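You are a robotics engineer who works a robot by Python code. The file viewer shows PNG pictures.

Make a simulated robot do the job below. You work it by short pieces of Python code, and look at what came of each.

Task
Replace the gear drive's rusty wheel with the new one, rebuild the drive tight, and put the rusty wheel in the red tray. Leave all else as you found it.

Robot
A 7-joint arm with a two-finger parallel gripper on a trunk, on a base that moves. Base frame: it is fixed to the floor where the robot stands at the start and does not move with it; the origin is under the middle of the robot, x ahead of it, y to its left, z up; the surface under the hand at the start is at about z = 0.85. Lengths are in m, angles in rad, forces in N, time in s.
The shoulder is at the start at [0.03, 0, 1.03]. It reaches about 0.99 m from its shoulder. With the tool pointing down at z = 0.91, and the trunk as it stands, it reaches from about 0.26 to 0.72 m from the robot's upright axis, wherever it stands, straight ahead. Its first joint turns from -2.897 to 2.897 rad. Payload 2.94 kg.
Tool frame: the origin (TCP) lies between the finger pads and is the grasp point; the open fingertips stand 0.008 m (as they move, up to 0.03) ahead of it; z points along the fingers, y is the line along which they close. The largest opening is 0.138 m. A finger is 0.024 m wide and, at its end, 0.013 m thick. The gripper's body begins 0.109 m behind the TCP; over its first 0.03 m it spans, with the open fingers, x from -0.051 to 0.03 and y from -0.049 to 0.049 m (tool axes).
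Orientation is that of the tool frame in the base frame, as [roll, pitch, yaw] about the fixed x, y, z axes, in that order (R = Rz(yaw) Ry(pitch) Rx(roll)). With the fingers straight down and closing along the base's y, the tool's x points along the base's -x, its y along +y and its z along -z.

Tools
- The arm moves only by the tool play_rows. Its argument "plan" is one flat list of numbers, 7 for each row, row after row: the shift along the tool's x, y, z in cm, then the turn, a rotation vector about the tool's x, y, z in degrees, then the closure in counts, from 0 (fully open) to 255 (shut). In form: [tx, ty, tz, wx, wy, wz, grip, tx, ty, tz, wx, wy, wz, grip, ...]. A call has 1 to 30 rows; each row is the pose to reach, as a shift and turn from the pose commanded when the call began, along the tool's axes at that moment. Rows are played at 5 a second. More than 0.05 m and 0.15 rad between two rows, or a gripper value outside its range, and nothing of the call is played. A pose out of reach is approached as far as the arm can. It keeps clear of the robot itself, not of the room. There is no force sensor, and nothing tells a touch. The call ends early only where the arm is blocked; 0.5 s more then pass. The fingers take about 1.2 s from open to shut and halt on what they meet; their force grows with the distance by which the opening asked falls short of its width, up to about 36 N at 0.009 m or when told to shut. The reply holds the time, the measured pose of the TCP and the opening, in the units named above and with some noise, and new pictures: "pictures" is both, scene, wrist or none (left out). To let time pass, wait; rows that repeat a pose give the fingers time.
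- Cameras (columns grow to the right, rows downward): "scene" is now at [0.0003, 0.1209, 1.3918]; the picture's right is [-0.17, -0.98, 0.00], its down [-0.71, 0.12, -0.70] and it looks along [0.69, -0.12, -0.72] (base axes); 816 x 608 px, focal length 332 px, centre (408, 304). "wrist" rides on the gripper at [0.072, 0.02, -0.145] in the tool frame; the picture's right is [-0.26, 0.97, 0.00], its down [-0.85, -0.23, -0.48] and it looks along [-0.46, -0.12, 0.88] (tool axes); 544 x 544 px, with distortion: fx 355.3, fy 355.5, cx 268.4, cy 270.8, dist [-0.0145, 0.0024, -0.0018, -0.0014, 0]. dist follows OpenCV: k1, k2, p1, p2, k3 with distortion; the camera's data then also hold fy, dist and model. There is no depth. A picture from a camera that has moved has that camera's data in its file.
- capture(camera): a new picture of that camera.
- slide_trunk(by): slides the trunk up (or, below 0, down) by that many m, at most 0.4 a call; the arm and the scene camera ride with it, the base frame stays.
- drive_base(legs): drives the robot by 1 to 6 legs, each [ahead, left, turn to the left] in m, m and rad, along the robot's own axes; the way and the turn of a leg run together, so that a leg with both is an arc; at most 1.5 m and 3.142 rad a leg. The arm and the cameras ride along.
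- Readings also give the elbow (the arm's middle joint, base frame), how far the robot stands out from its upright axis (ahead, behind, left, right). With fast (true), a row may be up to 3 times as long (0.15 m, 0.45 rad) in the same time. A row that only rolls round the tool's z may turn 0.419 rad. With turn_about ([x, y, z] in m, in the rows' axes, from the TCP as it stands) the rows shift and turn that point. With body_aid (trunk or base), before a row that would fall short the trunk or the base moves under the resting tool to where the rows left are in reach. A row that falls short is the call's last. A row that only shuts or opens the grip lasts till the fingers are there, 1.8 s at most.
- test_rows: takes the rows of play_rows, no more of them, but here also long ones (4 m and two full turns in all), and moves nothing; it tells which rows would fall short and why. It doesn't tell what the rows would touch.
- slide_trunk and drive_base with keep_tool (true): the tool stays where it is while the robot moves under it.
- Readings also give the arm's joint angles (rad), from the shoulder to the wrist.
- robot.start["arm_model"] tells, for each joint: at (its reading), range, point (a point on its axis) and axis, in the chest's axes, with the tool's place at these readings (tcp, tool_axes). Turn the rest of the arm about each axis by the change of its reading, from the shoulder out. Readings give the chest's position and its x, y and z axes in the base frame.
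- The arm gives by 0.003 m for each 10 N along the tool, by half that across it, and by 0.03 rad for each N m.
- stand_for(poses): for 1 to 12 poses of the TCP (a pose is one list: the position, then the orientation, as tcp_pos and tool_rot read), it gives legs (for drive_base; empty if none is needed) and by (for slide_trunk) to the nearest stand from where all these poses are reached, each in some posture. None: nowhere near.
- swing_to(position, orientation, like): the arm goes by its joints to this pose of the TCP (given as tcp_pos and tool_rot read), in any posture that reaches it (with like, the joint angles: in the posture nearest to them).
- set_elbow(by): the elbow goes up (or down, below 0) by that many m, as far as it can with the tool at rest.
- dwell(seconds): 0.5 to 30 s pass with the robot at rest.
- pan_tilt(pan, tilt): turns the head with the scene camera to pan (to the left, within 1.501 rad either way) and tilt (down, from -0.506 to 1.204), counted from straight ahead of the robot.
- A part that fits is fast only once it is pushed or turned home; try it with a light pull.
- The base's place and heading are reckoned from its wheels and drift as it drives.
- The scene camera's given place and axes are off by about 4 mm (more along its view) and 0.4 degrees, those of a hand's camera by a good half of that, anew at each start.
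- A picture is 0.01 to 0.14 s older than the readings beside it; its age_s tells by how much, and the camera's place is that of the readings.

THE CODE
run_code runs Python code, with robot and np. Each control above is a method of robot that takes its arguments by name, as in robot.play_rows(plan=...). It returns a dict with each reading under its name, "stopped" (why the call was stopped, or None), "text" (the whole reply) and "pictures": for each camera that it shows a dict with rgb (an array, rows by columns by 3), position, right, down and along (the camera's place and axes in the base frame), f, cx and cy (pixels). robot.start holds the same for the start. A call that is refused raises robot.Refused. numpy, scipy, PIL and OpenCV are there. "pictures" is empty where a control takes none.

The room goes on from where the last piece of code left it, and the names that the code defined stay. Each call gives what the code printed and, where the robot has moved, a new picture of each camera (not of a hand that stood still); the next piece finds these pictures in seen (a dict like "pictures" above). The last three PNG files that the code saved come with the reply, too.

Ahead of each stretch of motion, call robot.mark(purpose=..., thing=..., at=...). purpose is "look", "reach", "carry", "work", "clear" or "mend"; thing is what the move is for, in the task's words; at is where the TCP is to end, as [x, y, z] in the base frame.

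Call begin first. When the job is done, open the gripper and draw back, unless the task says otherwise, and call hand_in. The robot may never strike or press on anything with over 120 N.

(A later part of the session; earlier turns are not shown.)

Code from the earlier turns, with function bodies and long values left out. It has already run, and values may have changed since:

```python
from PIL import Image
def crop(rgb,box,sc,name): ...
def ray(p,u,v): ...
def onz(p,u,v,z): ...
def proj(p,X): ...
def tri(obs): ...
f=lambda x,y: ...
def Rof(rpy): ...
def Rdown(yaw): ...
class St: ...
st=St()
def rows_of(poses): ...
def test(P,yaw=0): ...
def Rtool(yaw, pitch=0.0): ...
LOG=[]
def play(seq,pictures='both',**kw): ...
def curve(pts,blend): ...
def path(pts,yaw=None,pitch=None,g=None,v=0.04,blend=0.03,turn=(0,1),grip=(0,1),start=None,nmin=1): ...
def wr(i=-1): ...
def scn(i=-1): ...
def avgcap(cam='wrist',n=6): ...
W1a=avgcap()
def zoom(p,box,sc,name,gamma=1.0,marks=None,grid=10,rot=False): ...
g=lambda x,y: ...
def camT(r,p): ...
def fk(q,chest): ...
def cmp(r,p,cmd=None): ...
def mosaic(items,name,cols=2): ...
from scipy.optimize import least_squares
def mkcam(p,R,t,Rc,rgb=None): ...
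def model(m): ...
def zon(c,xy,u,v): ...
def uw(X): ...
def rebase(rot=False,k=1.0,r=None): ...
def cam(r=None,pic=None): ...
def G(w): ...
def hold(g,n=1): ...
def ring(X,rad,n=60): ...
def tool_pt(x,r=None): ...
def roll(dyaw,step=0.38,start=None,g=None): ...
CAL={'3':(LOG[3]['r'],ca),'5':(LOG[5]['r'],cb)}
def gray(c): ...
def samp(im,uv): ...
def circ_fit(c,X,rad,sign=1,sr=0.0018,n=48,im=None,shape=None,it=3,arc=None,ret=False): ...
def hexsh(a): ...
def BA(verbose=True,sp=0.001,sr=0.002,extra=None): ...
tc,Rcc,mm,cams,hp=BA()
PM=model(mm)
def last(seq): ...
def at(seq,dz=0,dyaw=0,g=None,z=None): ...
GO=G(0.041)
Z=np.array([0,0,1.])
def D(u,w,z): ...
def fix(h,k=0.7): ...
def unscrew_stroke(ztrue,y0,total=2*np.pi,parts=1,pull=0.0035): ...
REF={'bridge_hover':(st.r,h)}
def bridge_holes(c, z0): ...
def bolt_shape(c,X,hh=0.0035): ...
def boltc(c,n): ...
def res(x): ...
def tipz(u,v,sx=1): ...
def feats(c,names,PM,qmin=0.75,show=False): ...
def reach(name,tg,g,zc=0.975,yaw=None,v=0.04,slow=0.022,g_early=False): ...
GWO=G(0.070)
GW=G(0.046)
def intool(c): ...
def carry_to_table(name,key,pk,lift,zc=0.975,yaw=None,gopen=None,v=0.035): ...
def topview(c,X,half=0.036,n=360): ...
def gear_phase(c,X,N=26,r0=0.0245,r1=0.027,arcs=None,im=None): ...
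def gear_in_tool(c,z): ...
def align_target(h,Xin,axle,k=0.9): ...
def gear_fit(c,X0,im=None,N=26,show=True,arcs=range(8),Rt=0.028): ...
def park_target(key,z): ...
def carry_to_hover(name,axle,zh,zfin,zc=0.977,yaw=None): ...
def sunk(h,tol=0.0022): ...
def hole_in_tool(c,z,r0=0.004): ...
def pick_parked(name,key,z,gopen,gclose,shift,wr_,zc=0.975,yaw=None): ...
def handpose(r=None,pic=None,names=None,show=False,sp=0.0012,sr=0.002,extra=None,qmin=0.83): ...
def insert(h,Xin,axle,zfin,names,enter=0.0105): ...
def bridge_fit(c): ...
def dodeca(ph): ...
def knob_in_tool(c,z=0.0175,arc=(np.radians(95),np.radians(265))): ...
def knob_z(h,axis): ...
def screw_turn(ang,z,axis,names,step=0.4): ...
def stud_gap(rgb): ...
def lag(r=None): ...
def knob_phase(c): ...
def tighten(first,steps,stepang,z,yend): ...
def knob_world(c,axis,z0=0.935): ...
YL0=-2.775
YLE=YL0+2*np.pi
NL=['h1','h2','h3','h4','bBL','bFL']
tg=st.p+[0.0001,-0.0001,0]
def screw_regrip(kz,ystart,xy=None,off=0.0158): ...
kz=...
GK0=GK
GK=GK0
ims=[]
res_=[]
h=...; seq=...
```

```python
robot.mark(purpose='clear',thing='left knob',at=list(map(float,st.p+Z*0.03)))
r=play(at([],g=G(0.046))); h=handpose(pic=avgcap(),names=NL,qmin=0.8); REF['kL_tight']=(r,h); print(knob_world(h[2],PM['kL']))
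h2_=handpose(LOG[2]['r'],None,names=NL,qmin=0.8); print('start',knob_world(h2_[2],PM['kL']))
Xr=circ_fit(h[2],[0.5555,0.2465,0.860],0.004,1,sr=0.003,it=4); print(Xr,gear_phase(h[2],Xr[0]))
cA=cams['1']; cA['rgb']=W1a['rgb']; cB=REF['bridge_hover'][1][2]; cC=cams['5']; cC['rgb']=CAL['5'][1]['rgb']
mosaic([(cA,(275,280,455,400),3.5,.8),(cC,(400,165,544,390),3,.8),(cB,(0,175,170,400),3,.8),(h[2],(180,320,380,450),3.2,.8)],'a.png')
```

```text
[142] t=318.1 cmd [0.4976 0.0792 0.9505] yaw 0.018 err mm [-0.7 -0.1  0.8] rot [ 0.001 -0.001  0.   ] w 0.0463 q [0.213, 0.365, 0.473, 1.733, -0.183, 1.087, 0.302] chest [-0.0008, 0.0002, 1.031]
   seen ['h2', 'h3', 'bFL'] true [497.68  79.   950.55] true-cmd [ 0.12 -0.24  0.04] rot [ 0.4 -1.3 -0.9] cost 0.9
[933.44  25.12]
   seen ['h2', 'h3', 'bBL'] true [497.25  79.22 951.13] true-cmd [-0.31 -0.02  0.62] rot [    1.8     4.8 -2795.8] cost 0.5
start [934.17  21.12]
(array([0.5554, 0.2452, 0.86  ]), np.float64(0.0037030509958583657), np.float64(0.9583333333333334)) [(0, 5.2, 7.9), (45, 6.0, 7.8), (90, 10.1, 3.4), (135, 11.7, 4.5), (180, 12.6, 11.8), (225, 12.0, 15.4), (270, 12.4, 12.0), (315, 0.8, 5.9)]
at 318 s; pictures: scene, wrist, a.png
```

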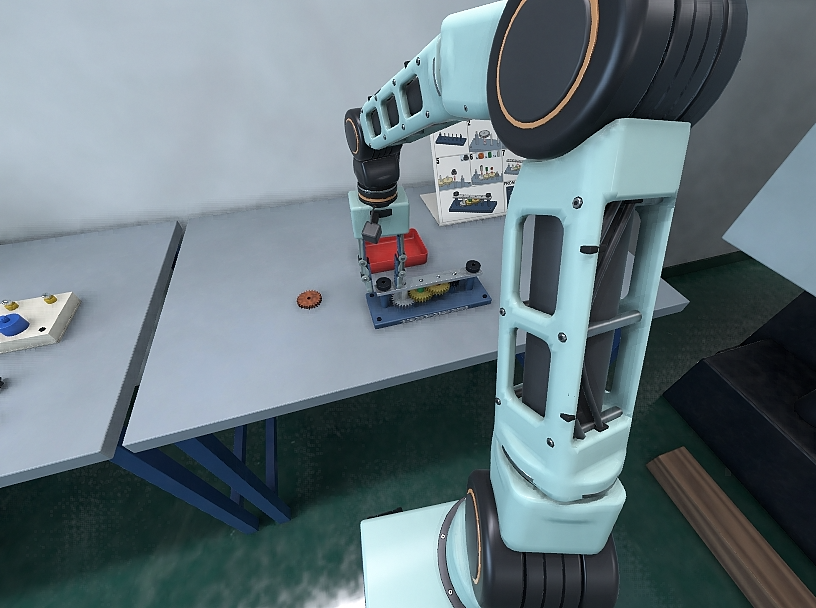

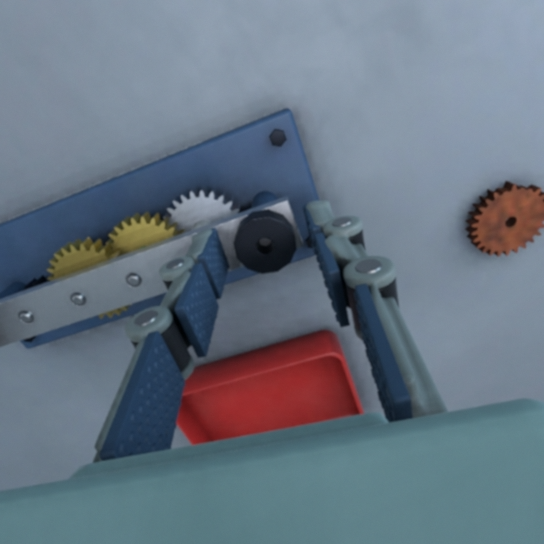

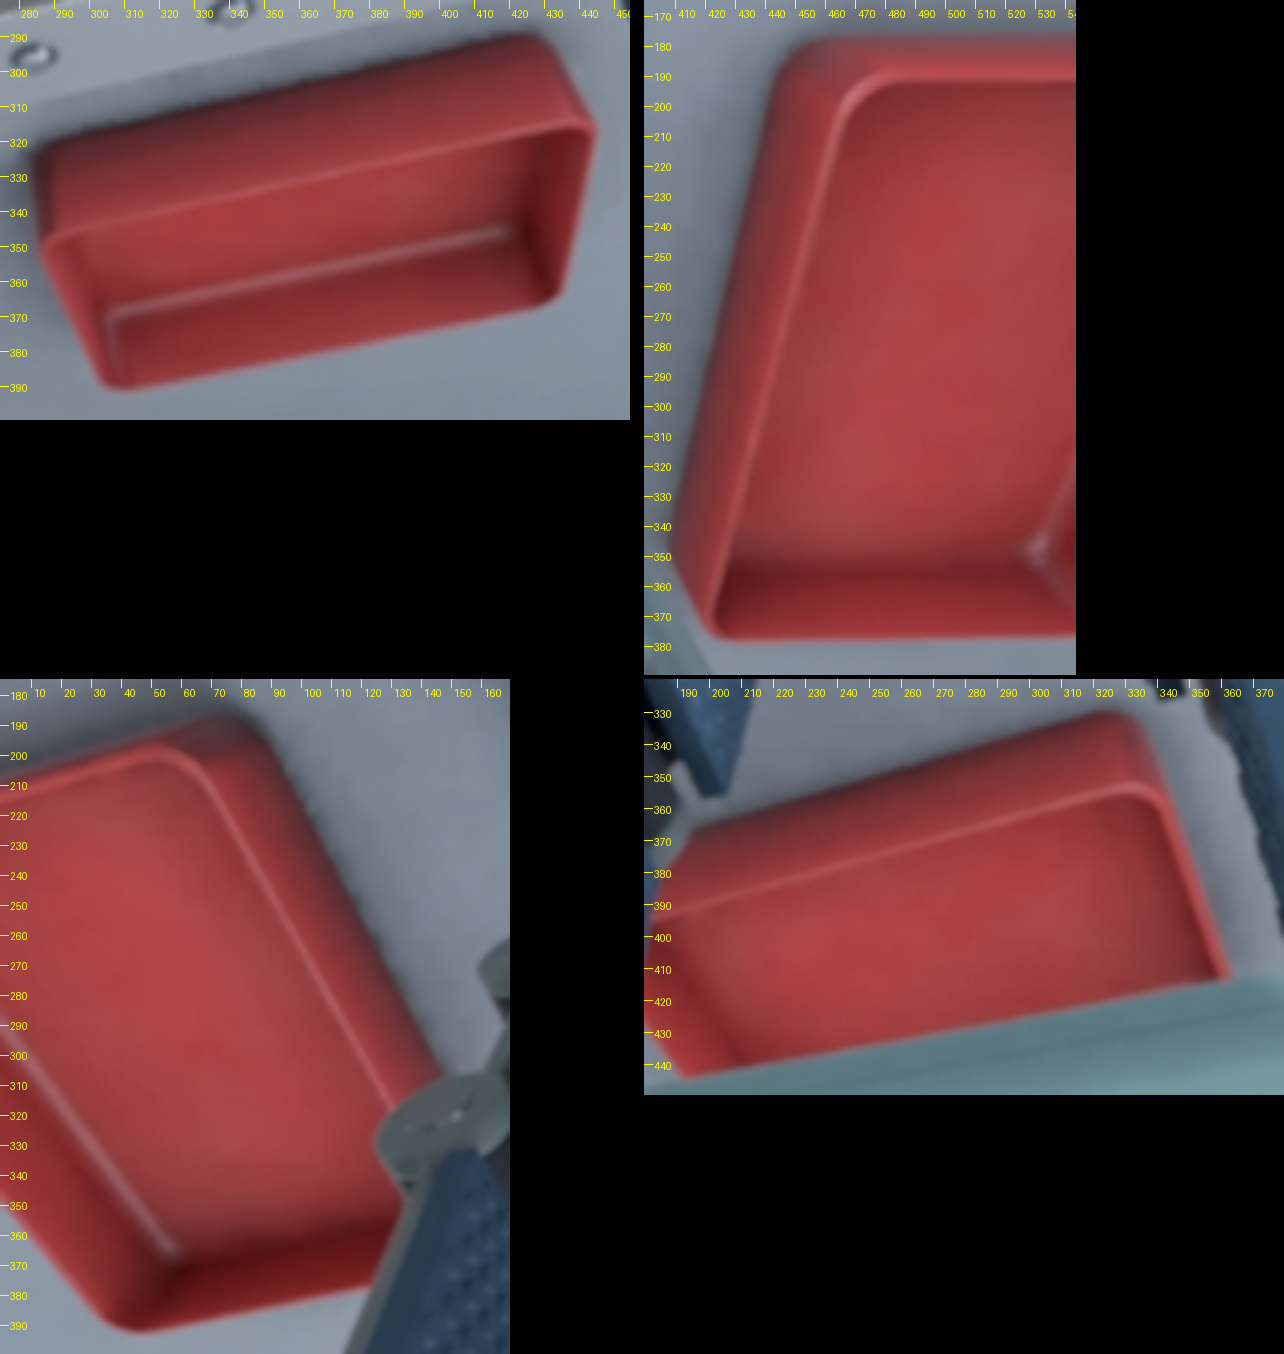

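```python
FRc=tri([(cA,287.5,349),(cC,421,375),(cB,61,202)]); FLc=tri([(cA,442.5,315),(cC,469,196),(h[2],339,355.5)]); BLc=tri([(cA,433,365),(cB,37,390)])
zr=(FRc[0][2]+FLc[0][2])/2; BRc=onz(cA,305,390,zr); print(FRc,FLc,BLc,BRc)
print('floor corners',tri([(cA,306,370),(cC,531,347)]),tri([(cA,421,345.5),(cB,57,366)]))
TR=(FRc[0]+FLc[0]+onz(cA,433,365,zr)+BRc)/4; print(TR,np.arctan2(-(FLc[0]-FRc[0])[0],(FLc[0]-FRc[0])[1]))
r=reach('rusty wheel',np.array([0.5553,0.2462,0.8812]),GWO,yaw=-0.02,zc=0.985)
c=cam(pic=avgcap()); X=gear_in_tool(c,0.0207)
zoom(c,(180,160,360,320),4,'a.png',.8)
```

```text
(array([ 0.6386, -0.0456,  0.8847]), [np.float64(1.07), np.float64(0.58), np.float64(0.62)]) (array([0.6221, 0.1045, 0.8858]), [np.float64(0.91), np.float64(1.32), np.float64(2.07)]) (array([0.7421, 0.1198, 0.8788]), [np.float64(1.1), np.float64(1.1)]) [ 0.7428 -0.0366  0.8853]
floor corners (array([ 0.7472, -0.0307,  0.8566]), [np.float64(1.03), np.float64(1.03)]) (array([0.7306, 0.1119, 0.8574]), [np.float64(0.56), np.float64(0.56)])
[0.6832 0.0345 0.8853] 0.10919338830230141
[143] t=320.9 cmd [0.5553 0.2462 0.8812] yaw -0.020 err mm [0.9 2.5 6. ] rot [ 0.016 -0.006  0.005] w 0.0707 q [-0.147, 0.721, 0.459, 1.374, -0.318, 1.11, 0.658] chest [-0.0003, -0.0001, 1.0298]
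   in tool [ 2.33 -0.12 20.7 ] 4.05 0.3541666666666667 [(4.0, 0.1), (4.2, 0.2), (13.3, 1.7), (13.4, 0.6), (8.9, 0.1), (13.4, 0.2), (4.3, 0.2), (0.5, 0.1)]
at 321 s; pictures: scene, wrist, a.png
```

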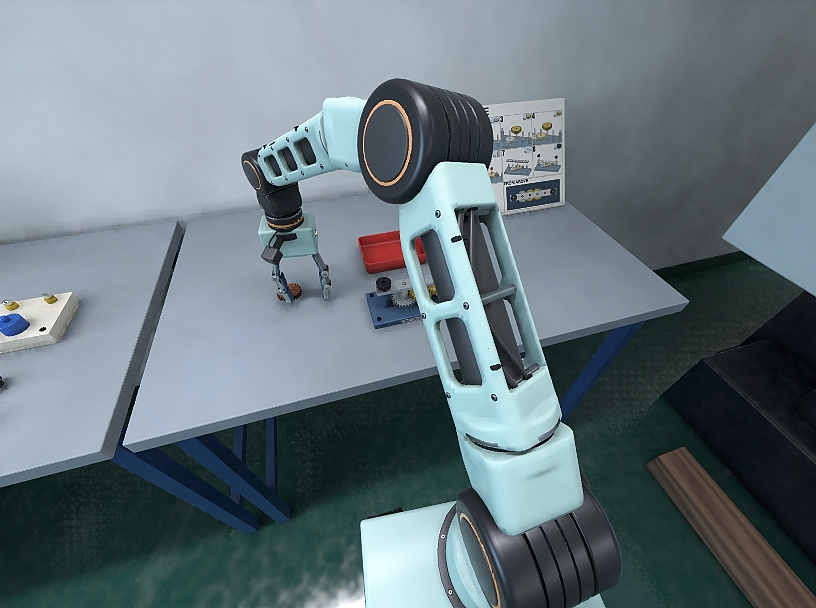

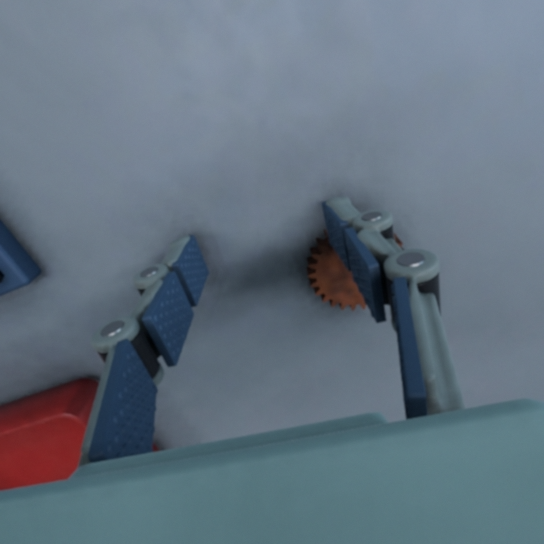

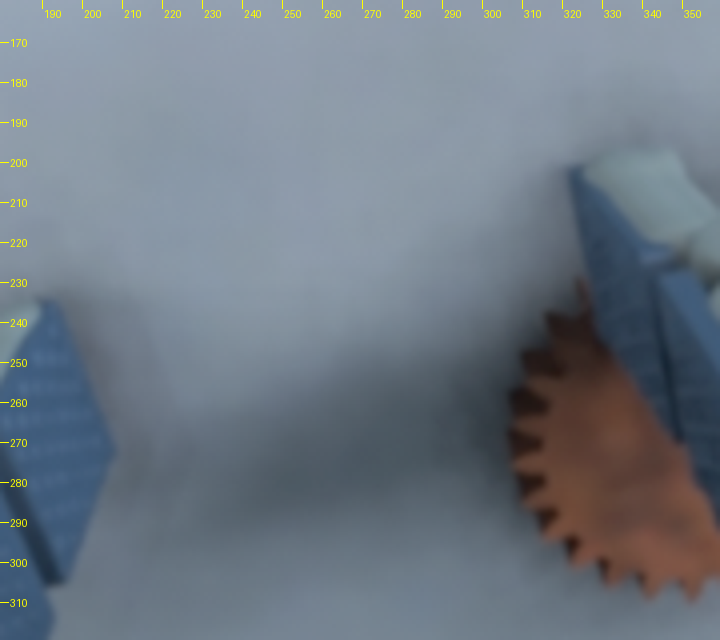

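```python
L0=LOG[142]; p0=L0['p']; tg=np.array([0.5553,0.2462,0.8812]); zc=0.985; slow=0.022
seq=path([p0*[1,1,0]+Z*zc,tg*[1,1,0]+Z*zc,tg+Z*slow],v=0.04,blend=[min(0.045,max(0.01,zc-p0[2]-0.03)),min(0.04,zc-tg[2]-slow)],yaw=-0.02,g=GWO,grip=(0.25,0.8),turn=(0.15,0.9),start=(p0,L0['yaw'],0,L0['g']))
seq+=path([tg],start=seq[-1],v=0.013)
for q in seq: print(q[0],round(q[1],3),round(q[3]))
print(st.r['text'])
pts=np.array([onz(c,*uv,0.860) for uv in [(313,270),(314,280),(318,290),(324,299),(332,305),(342,309),(352,310),(314,259),(319,249)]])
cf=least_squares(lambda x:np.linalg.norm(pts[:,:2]-x,axis=1)-0.0275,[0.57,0.29]); print(cf.x,cf.fun)
zoom(c,(280,180,440,330),6,'a.png',.8)
crop(st.r['pictures']['scene']['rgb'],(250,230,370,330),8,'b.png')
```

```text
[0.4976 0.0792 0.9704] 0.018 169
[0.5031 0.0953 0.985 ] 0.014 169
[0.5141 0.127  0.985 ] 0.008 162
[0.5261 0.1618 0.985 ] 0.003 153
[0.5385 0.1977 0.985 ] -0.003 144
[0.5502 0.2315 0.9792] -0.008 135
[0.5552 0.2459 0.9509] -0.014 126
[0.5553 0.2462 0.9231] -0.019 124
[0.5553 0.2462 0.9032] -0.02 124
[0.5553 0.2462 0.8967] -0.02 124
[0.5553 0.2462 0.8877] -0.02 124
[0.5553 0.2462 0.8812] -0.02 124
clock: 320.9
tcp_pos: [0.5562, 0.2487, 0.8872]
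tool_rot: [3.125, 0.006, 3.127]
gripper_width: 0.0707
joint angles: [-0.147, 0.721, 0.459, 1.374, -0.318, 1.11, 0.658]
elbow: [0.2853, 0.0531, 1.2787]
joints allow a turn about the tool's z of: [3.142, -4.014]
trunk travel left (down, up): [-0.25, 0.204]
robot x, y, heading: [0.005, 0.0029, 0.0]
stands out: [0.606, 0.283, 0.305, 0.283]
chest position: [-0.0003, -0.0001, 1.0298]
chest axes: [[1.0, 0.0001, 0.001], [-0.0001, 1.0, 0.0003], [-0.001, -0.0003, 1.0]]
head pan, tilt: [-0.173, 0.799]
[0.5902 0.296 ] [-0.0002 -0.0004 -0.0005  0.0001  0.0003  0.0004  0.      0.0005  0.0004]
at 321 s; pictures: a.png, b.png
```

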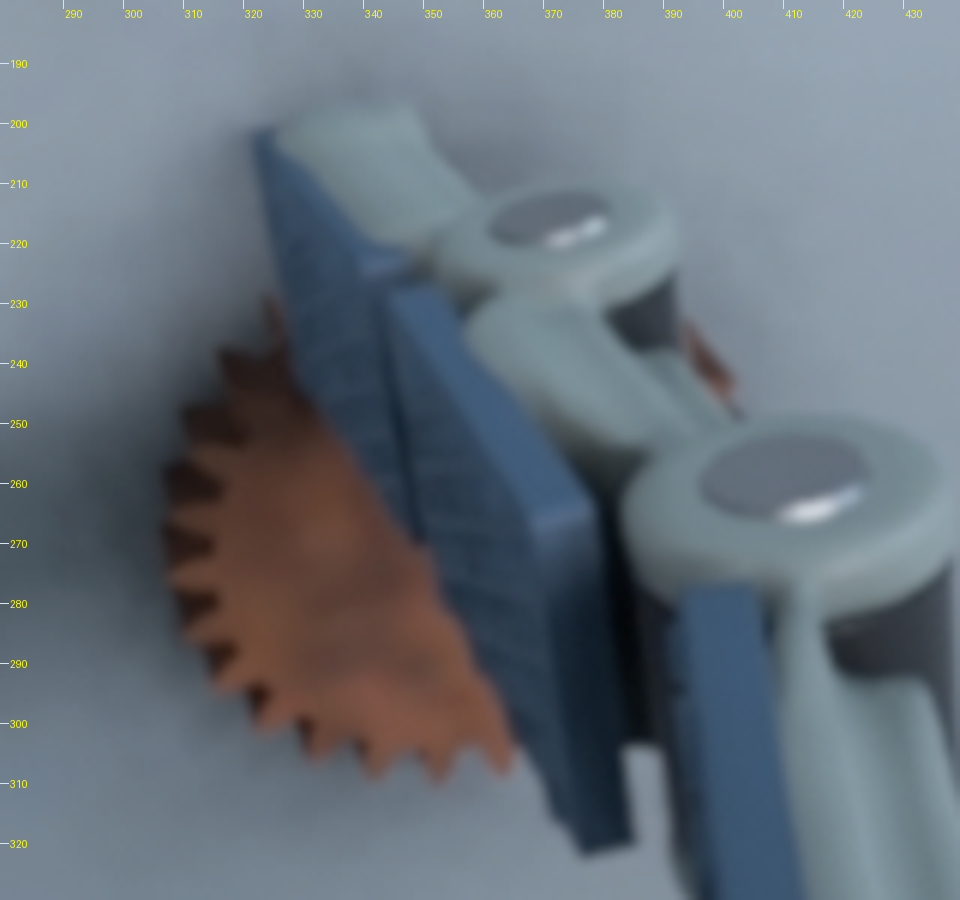

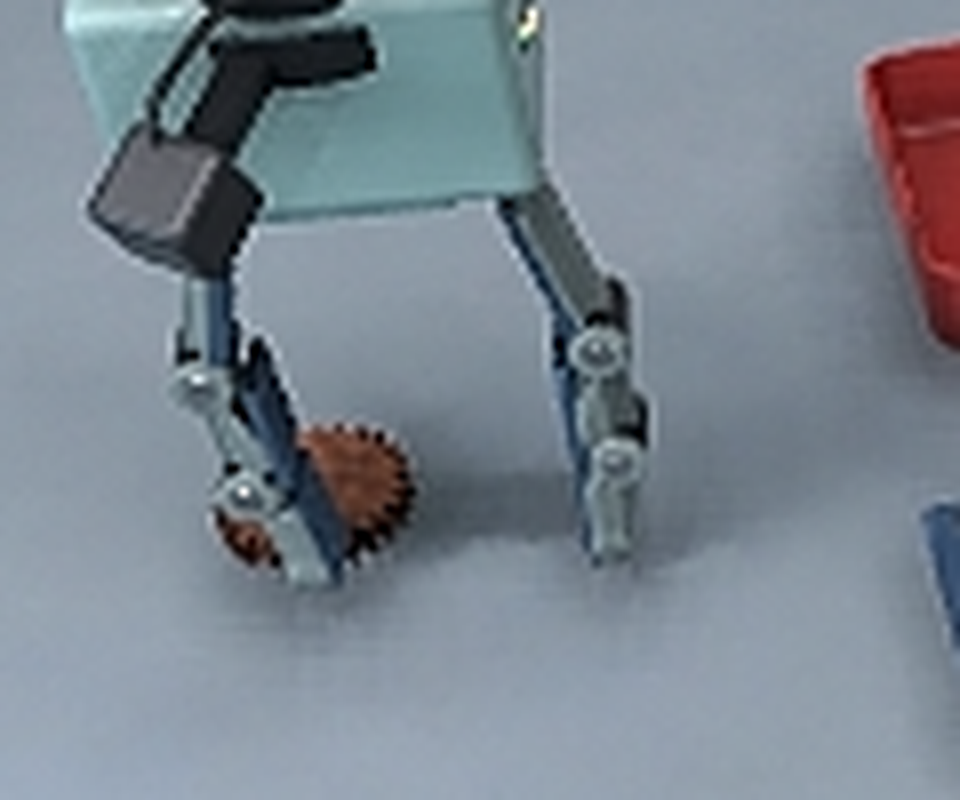

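```python
robot.mark(purpose='mend',thing='rusty wheel (it lies 6 cm from where it was set down)',at=[0.590,0.296,0.881])
p0=st.p.copy(); hv=np.array([0.590,0.296,0.912])
seq=[(p0+Z*0.008,st.yaw,0,st.g),(p0+Z*0.02,st.yaw,0,st.g)]
seq+=path([p0*[1,1,0]+Z*0.918,hv+Z*0.006,hv],start=seq[-1],v=0.022,blend=[0.012,0.005],g=G(0.074))
r=play(seq); c=cam(pic=avgcap())
X,rad,q=circ_fit(c,[0.590,0.296,0.860],0.004,1,sr=0.004,it=5); print(X,rad,q,gear_phase(c,X))
Image.fromarray(topview(c,X,n=720)).point(lambda v:255*(v/255)**.7).save('a.png')
```

```text
[144] t=322.9 cmd [0.59  0.296 0.912] yaw -0.020 err mm [ 0.5  0.1 -1.2] rot [0.004 0.002 0.002] w 0.075 q [-0.269, 0.859, 0.436, 1.033, -0.332, 1.314, 0.668] chest [0.0007, -0.0006, 1.0287]
[0.5899 0.2956 0.86  ] 0.003871455460111687 1.0 [(0, 7.5, 1.9), (45, 10.6, 3.8), (90, 11.7, 7.8), (135, 11.0, 3.3), (180, 0.7, 9.2), (225, 0.4, 9.0), (270, 2.5, 2.6), (315, 0.2, 0.3)]
at 323 s; pictures: scene, wrist, a.png
```

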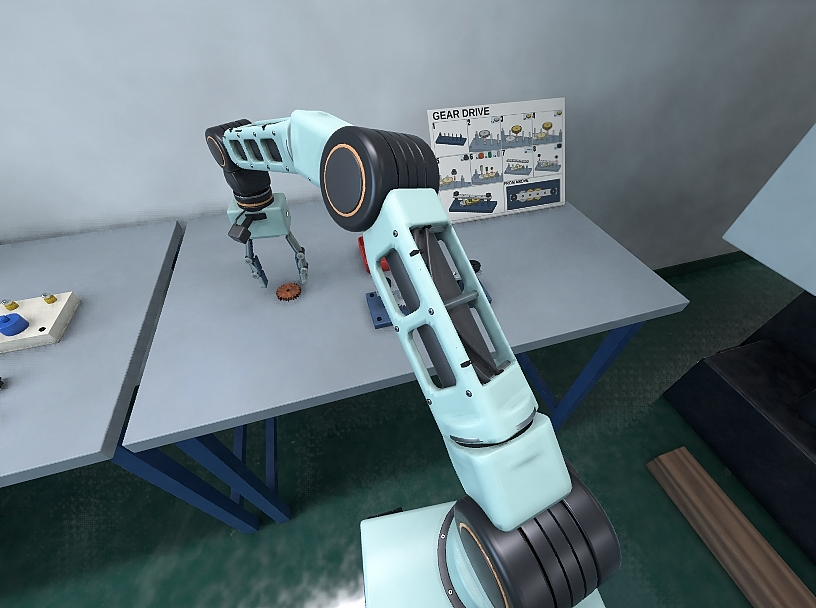

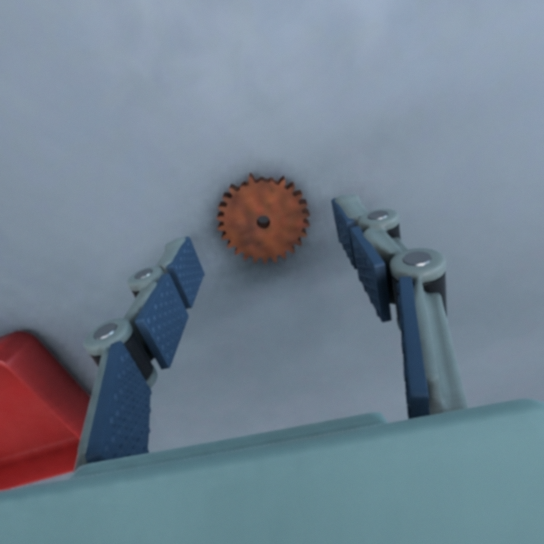

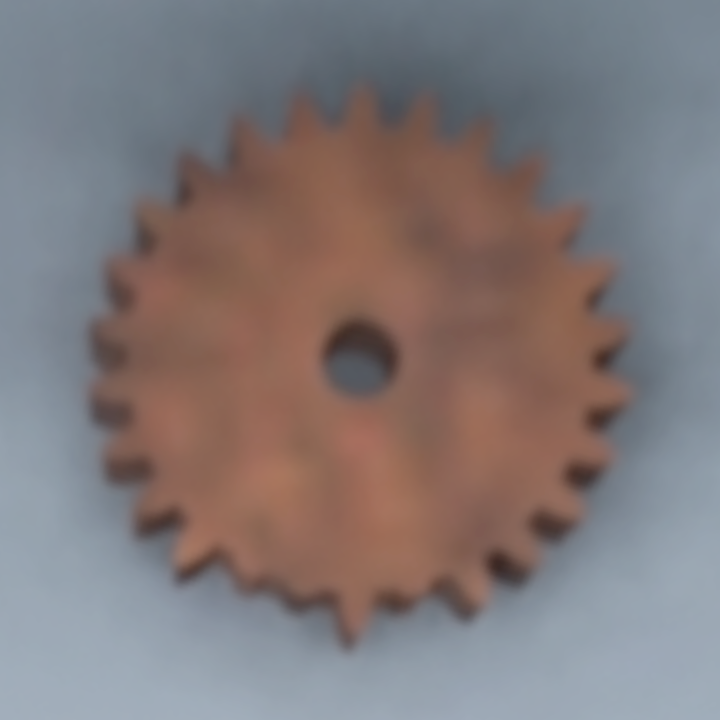

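```python
d=(X-np.array(st.r['tcp_pos']))*[1,1,0]; tg=st.p+d; tg[2]=0.8818
robot.mark(purpose='reach',thing='rusty wheel',at=list(map(float,tg)))
r=play(path([tg],v=0.013,g=GWO)); c=cam(pic=avgcap(n=3)); Xin=gear_in_tool(c,0.0207)
assert np.abs(Xin[:2]).max()<0.003 and abs(r['tcp_pos'][2]-tg[2])<0.003
r=play(at([],g=GW),pictures='none'); assert 0.052<r['gripper_width']<0.057
tt=np.array([0.681,0.0345,0.8845]); p0=st.p.copy()
robot.mark(purpose='carry',thing='rusty wheel, into the red tray',at=list(map(float,tt)))
r=play(path([p0*[1,1,0]+Z*0.955,tt*[1,1,0]+Z*0.955,tt*[1,1,0]+Z*0.928],v=0.035,blend=[0.04,0.025],yaw=0.109,turn=(0.15,0.9)))
c=cam(pic=avgcap(n=3)); Xin=gear_in_tool(c,0.0207)
def outline(P4): return np.concatenate([np.linspace(P4[i],P4[(i+1)%4],15) for i in range(4)])
zoom(c,(0,0,544,480),2,'a.png',.9,grid=20,marks=[proj(c,outline([FRc[0],FLc[0],onz(cA,433,365,zr),BRc]))])
```

```text
[145] t=323.9 cmd [0.5894 0.2955 0.8818] yaw -0.020 err mm [-0.1 -0.9 -0.2] rot [0.004 0.002 0.002] w 0.0708 q [-0.269, 0.883, 0.424, 1.075, -0.337, 1.248, 0.675] chest [0.0007, -0.0006, 1.0287]
   in tool [ 0.47 -0.42 20.7 ] 3.93 1.0 [(1.5, 3.9), (0.1, 8.9), (0.7, 4.2), (5.5, 2.0), (5.9, 0.6), (11.7, 3.5), (12.9, 9.5), (12.9, 9.7)]
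[146] t=325.0 cmd [0.5894 0.2955 0.8818] yaw -0.020 err mm [-0.1 -1.1 -0.2] rot [0.002 0.002 0.002] w 0.055 q [-0.271, 0.883, 0.424, 1.075, -0.339, 1.248, 0.675] chest [0.0007, -0.0006, 1.0287]
[147] t=328.2 cmd [0.681  0.0345 0.928 ] yaw 0.109 err mm [-0.5 -1.4 -0.7] rot [0.    0.001 0.002] w 0.055 q [0.124, 0.92, 0.421, 0.864, -0.335, 1.414, 0.086] chest [0.0008, -0.0002, 1.029]
   in tool [ 0.41  0.21 20.7 ] 3.91 1.0 [(1.1, 4.3), (0.2, 7.1), (2.4, 3.6), (5.6, 1.9), (6.4, 1.2), (11.5, 2.3), (13.3, 8.4), (13.2, 7.4)]
at 328 s; pictures: scene, wrist, a.png
```

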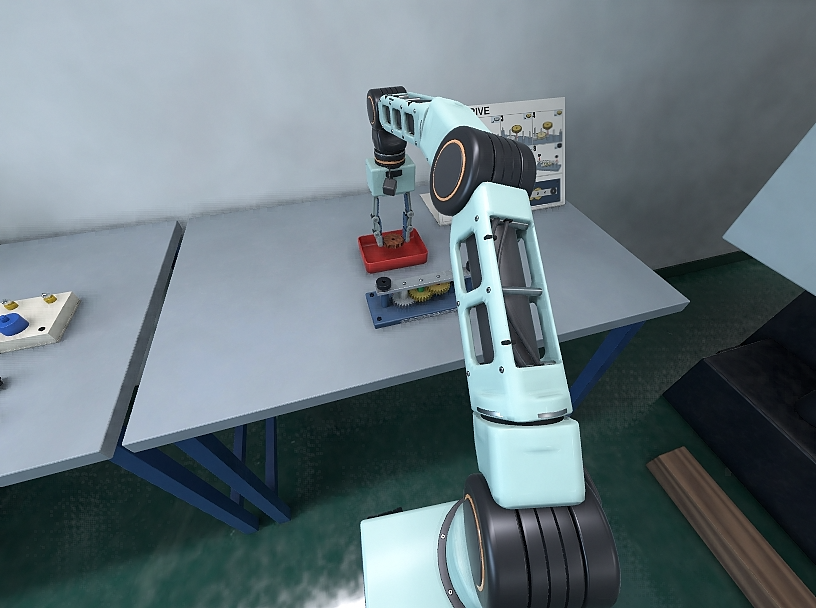

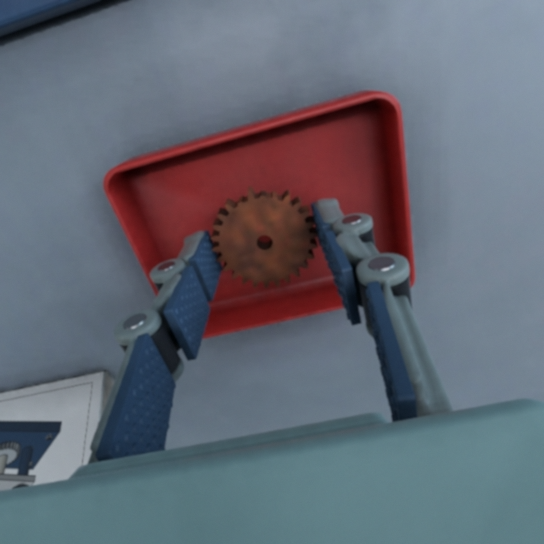

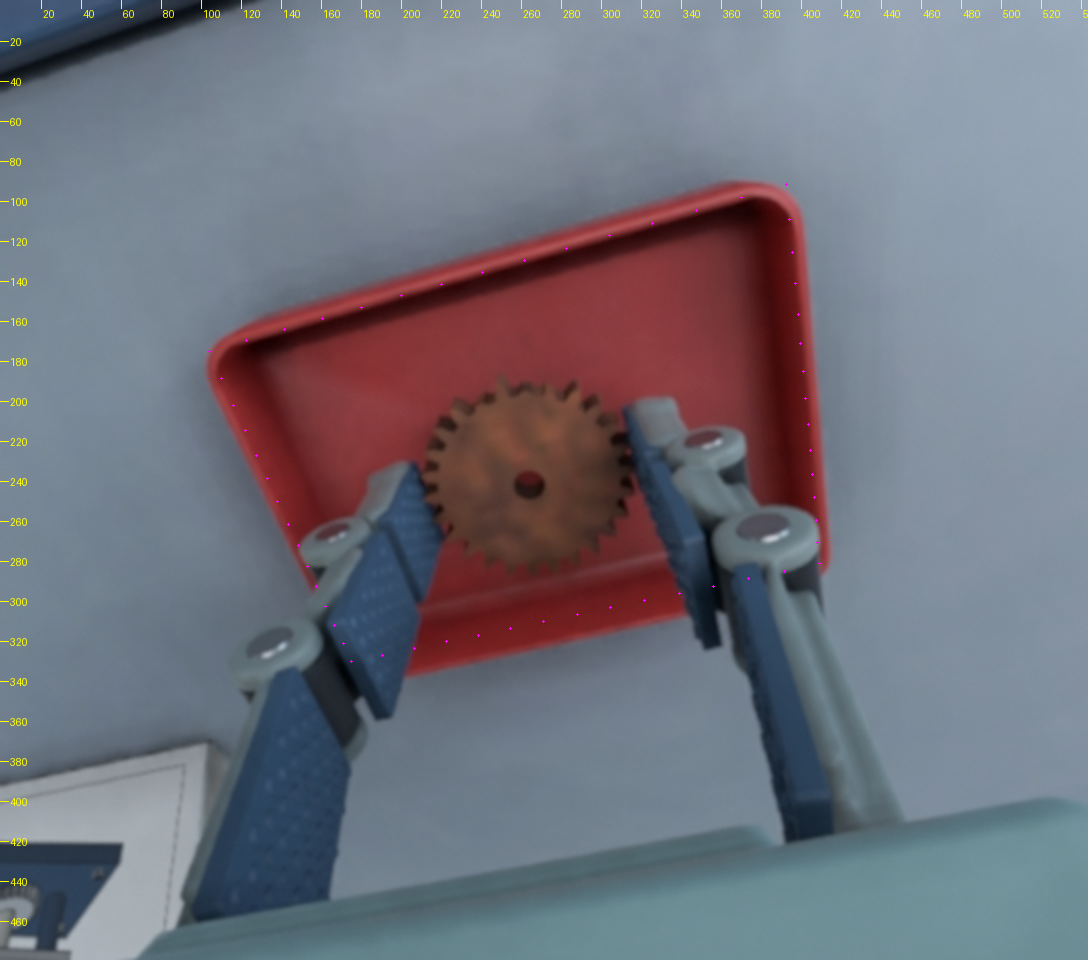

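```python
r=play(path([tt+Z*0.004],v=0.018)+[(tt+Z*0.0005,st.yaw,0,st.g)],pictures='none')
ca=cam(pic=avgcap(n=3)); gear_in_tool(ca,0.0207)
fin=np.array([0.44,-0.10,1.05])
robot.mark(purpose='clear',thing='rusty wheel in the red tray',at=list(map(float,fin)))
r=play(at([],g=G(0.068))); cb=cam(pic=avgcap(n=3)); gear_in_tool(cb,0.0207)
p0=st.p.copy()
r=play(path([p0*[1,1,0]+Z*1.03,fin],v=0.04,blend=0.07,g=0,grip=(0.35,0.95)))
c=cam(pic=avgcap()); sc_=avgcap('scene')
zoom(c,(150,120,544,440),3,'a.png',.85,grid=0)
crop(sc_['rgb'],(345,215,525,345),7,'b.png')
print(r['text'])
```

```text
[148] t=329.3 cmd [0.681  0.0345 0.885 ] yaw 0.109 err mm [ 0.5  0.4 -0.7] rot [0.    0.001 0.002] w 0.055 q [0.145, 0.953, 0.443, 0.935, -0.37, 1.319, 0.11] chest [-0.0002, -0.0003, 1.0305]
   in tool [ 0.4   0.22 20.7 ] 3.91 1.0 [(0.6, 4.5), (13.6, 7.2), (0.3, 3.8), (13.5, 2.0), (13.6, 3.6), (12.9, 5.6), (13.5, 8.9), (13.2, 7.6)]
[149] t=330.1 cmd [0.681  0.0345 0.885 ] yaw 0.109 err mm [ 0.1 -0.3 -0.5] rot [0.    0.001 0.002] w 0.0684 q [0.145, 0.955, 0.443, 0.937, -0.368, 1.318, 0.11] chest [-0.0002, -0.0003, 1.0304]
   in tool [ 0.04  0.08 20.7 ] 3.95 1.0 [(0.6, 5.1), (13.6, 9.2), (0.3, 6.0), (13.5, 2.9), (13.6, 4.4), (12.9, 7.3), (13.3, 10.2), (13.2, 8.3)]
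[150] t=333.2 cmd [ 0.44 -0.1   1.05] yaw 0.109 err mm [ 0.2 -1.2  0.1] rot [ 0.005 -0.001 -0.005] w 0.1379 q [0.665, 0.126, 0.461, 1.731, -0.054, 1.297, -0.297] chest [-0.0001, -0.0003, 1.0301]
clock: 333.2
tcp_pos: [0.4402, -0.1012, 1.0501]
tool_rot: [3.137, 0.001, -3.038]
gripper_width: 0.1379
joint angles: [0.665, 0.126, 0.461, 1.731, -0.054, 1.297, -0.297]
elbow: [0.099, -0.0329, 1.3849]
joints allow a turn about the tool's z of: [3.316, -2.793]
trunk travel left (down, up): [-0.25, 0.204]
robot x, y, heading: [0.005, 0.0029, 0.0]
stands out: [0.491, 0.283, 0.283, 0.283]
chest position: [-0.0001, -0.0003, 1.0301]
chest axes: [[1.0, 0.0, -0.0002], [0.0, 1.0, 0.0], [0.0002, 0.0, 1.0]]
head pan, tilt: [-0.173, 0.799]
at 333 s; pictures: scene, wrist, a.png, b.png
```

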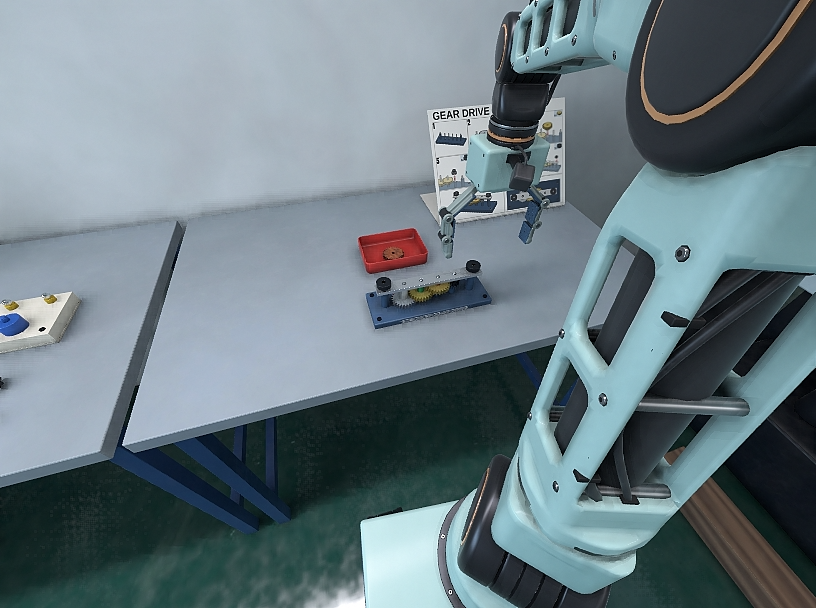

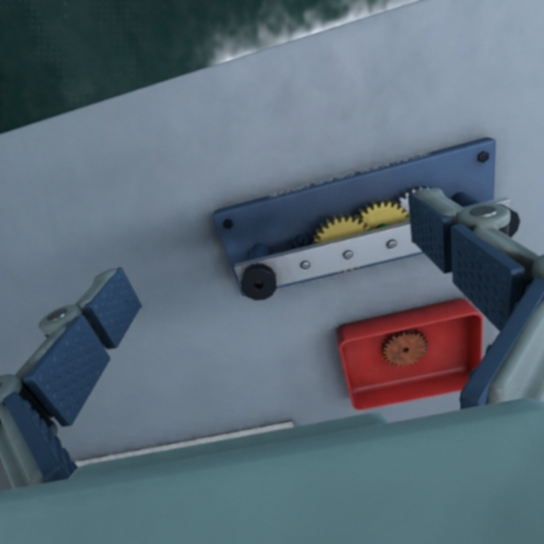

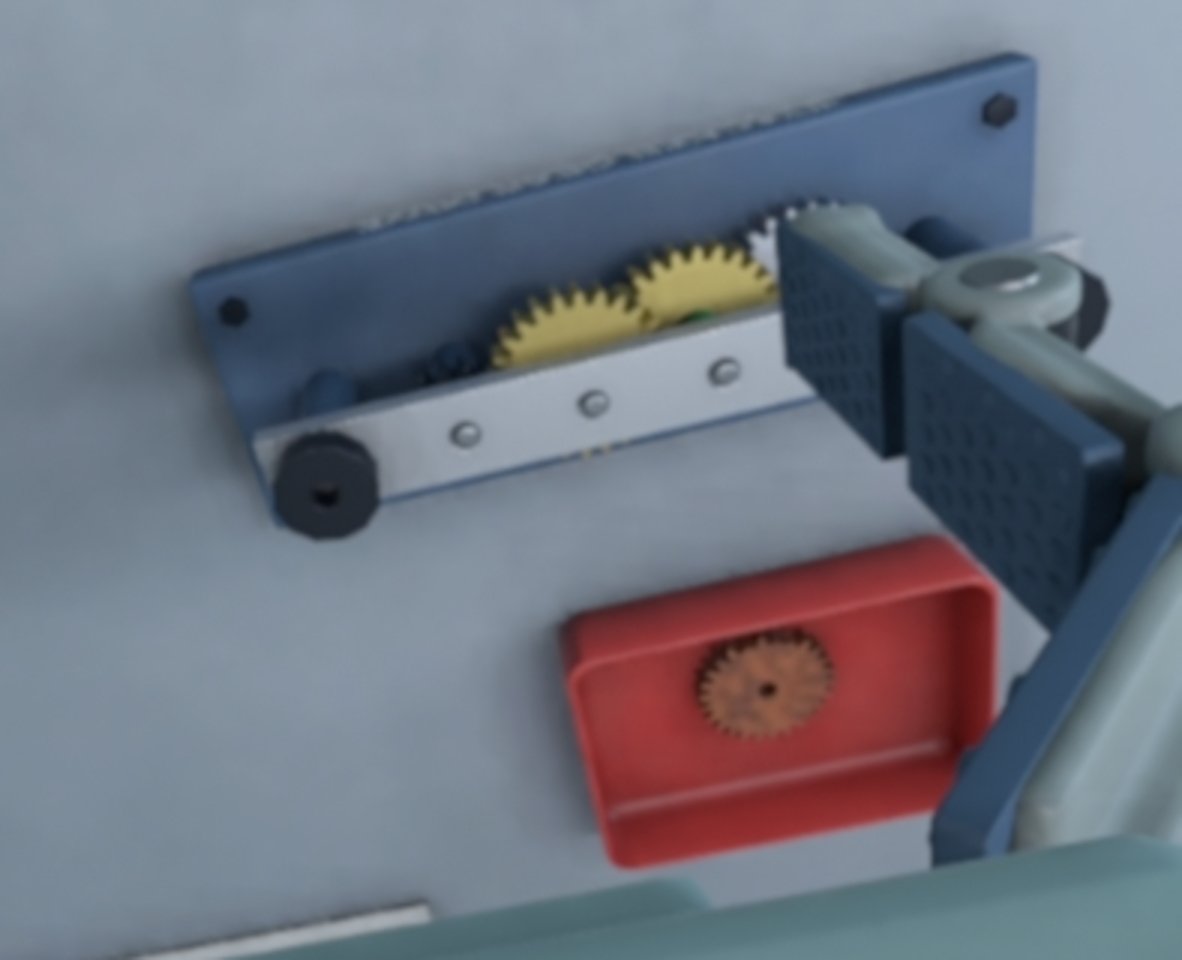

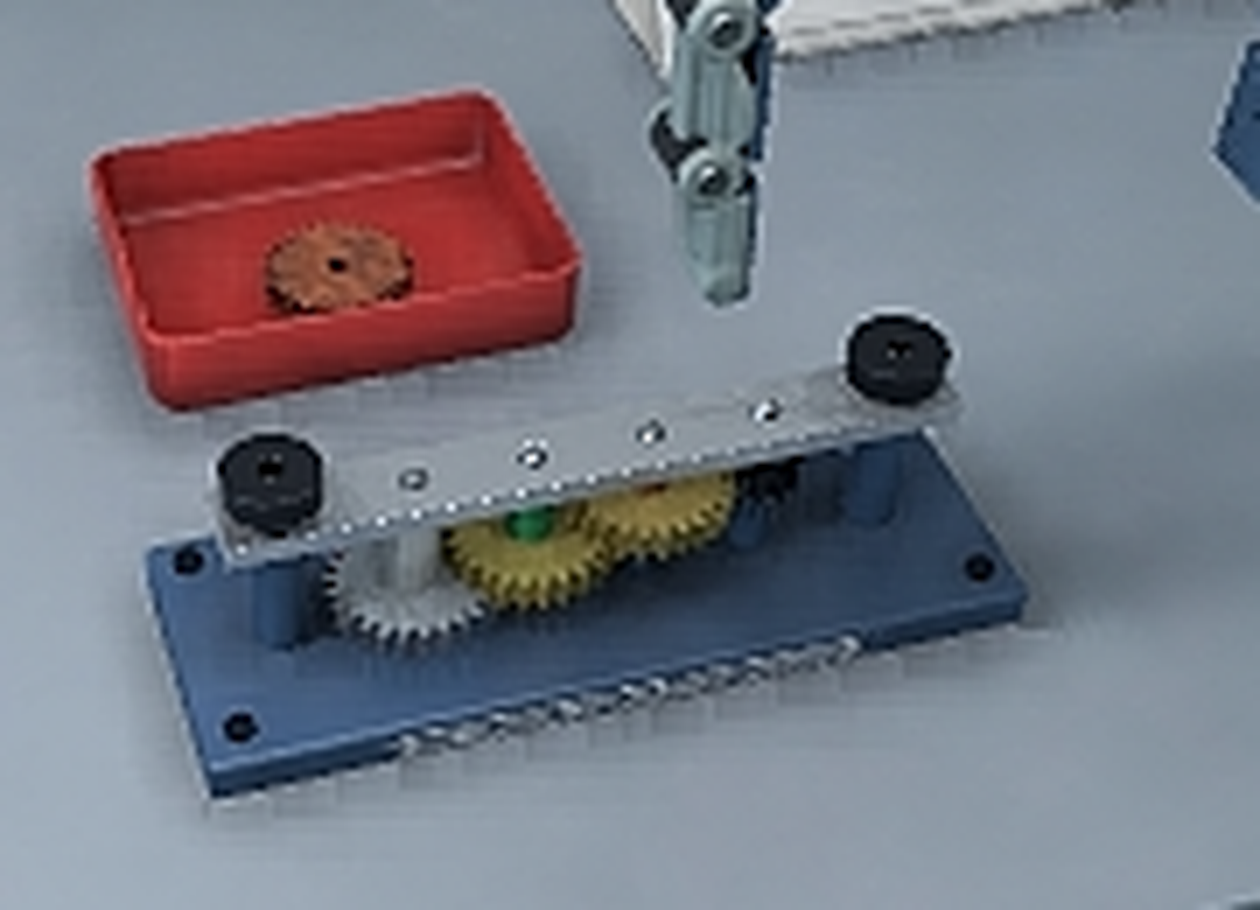

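Request:
hand_in()

```text
Handed in.
```

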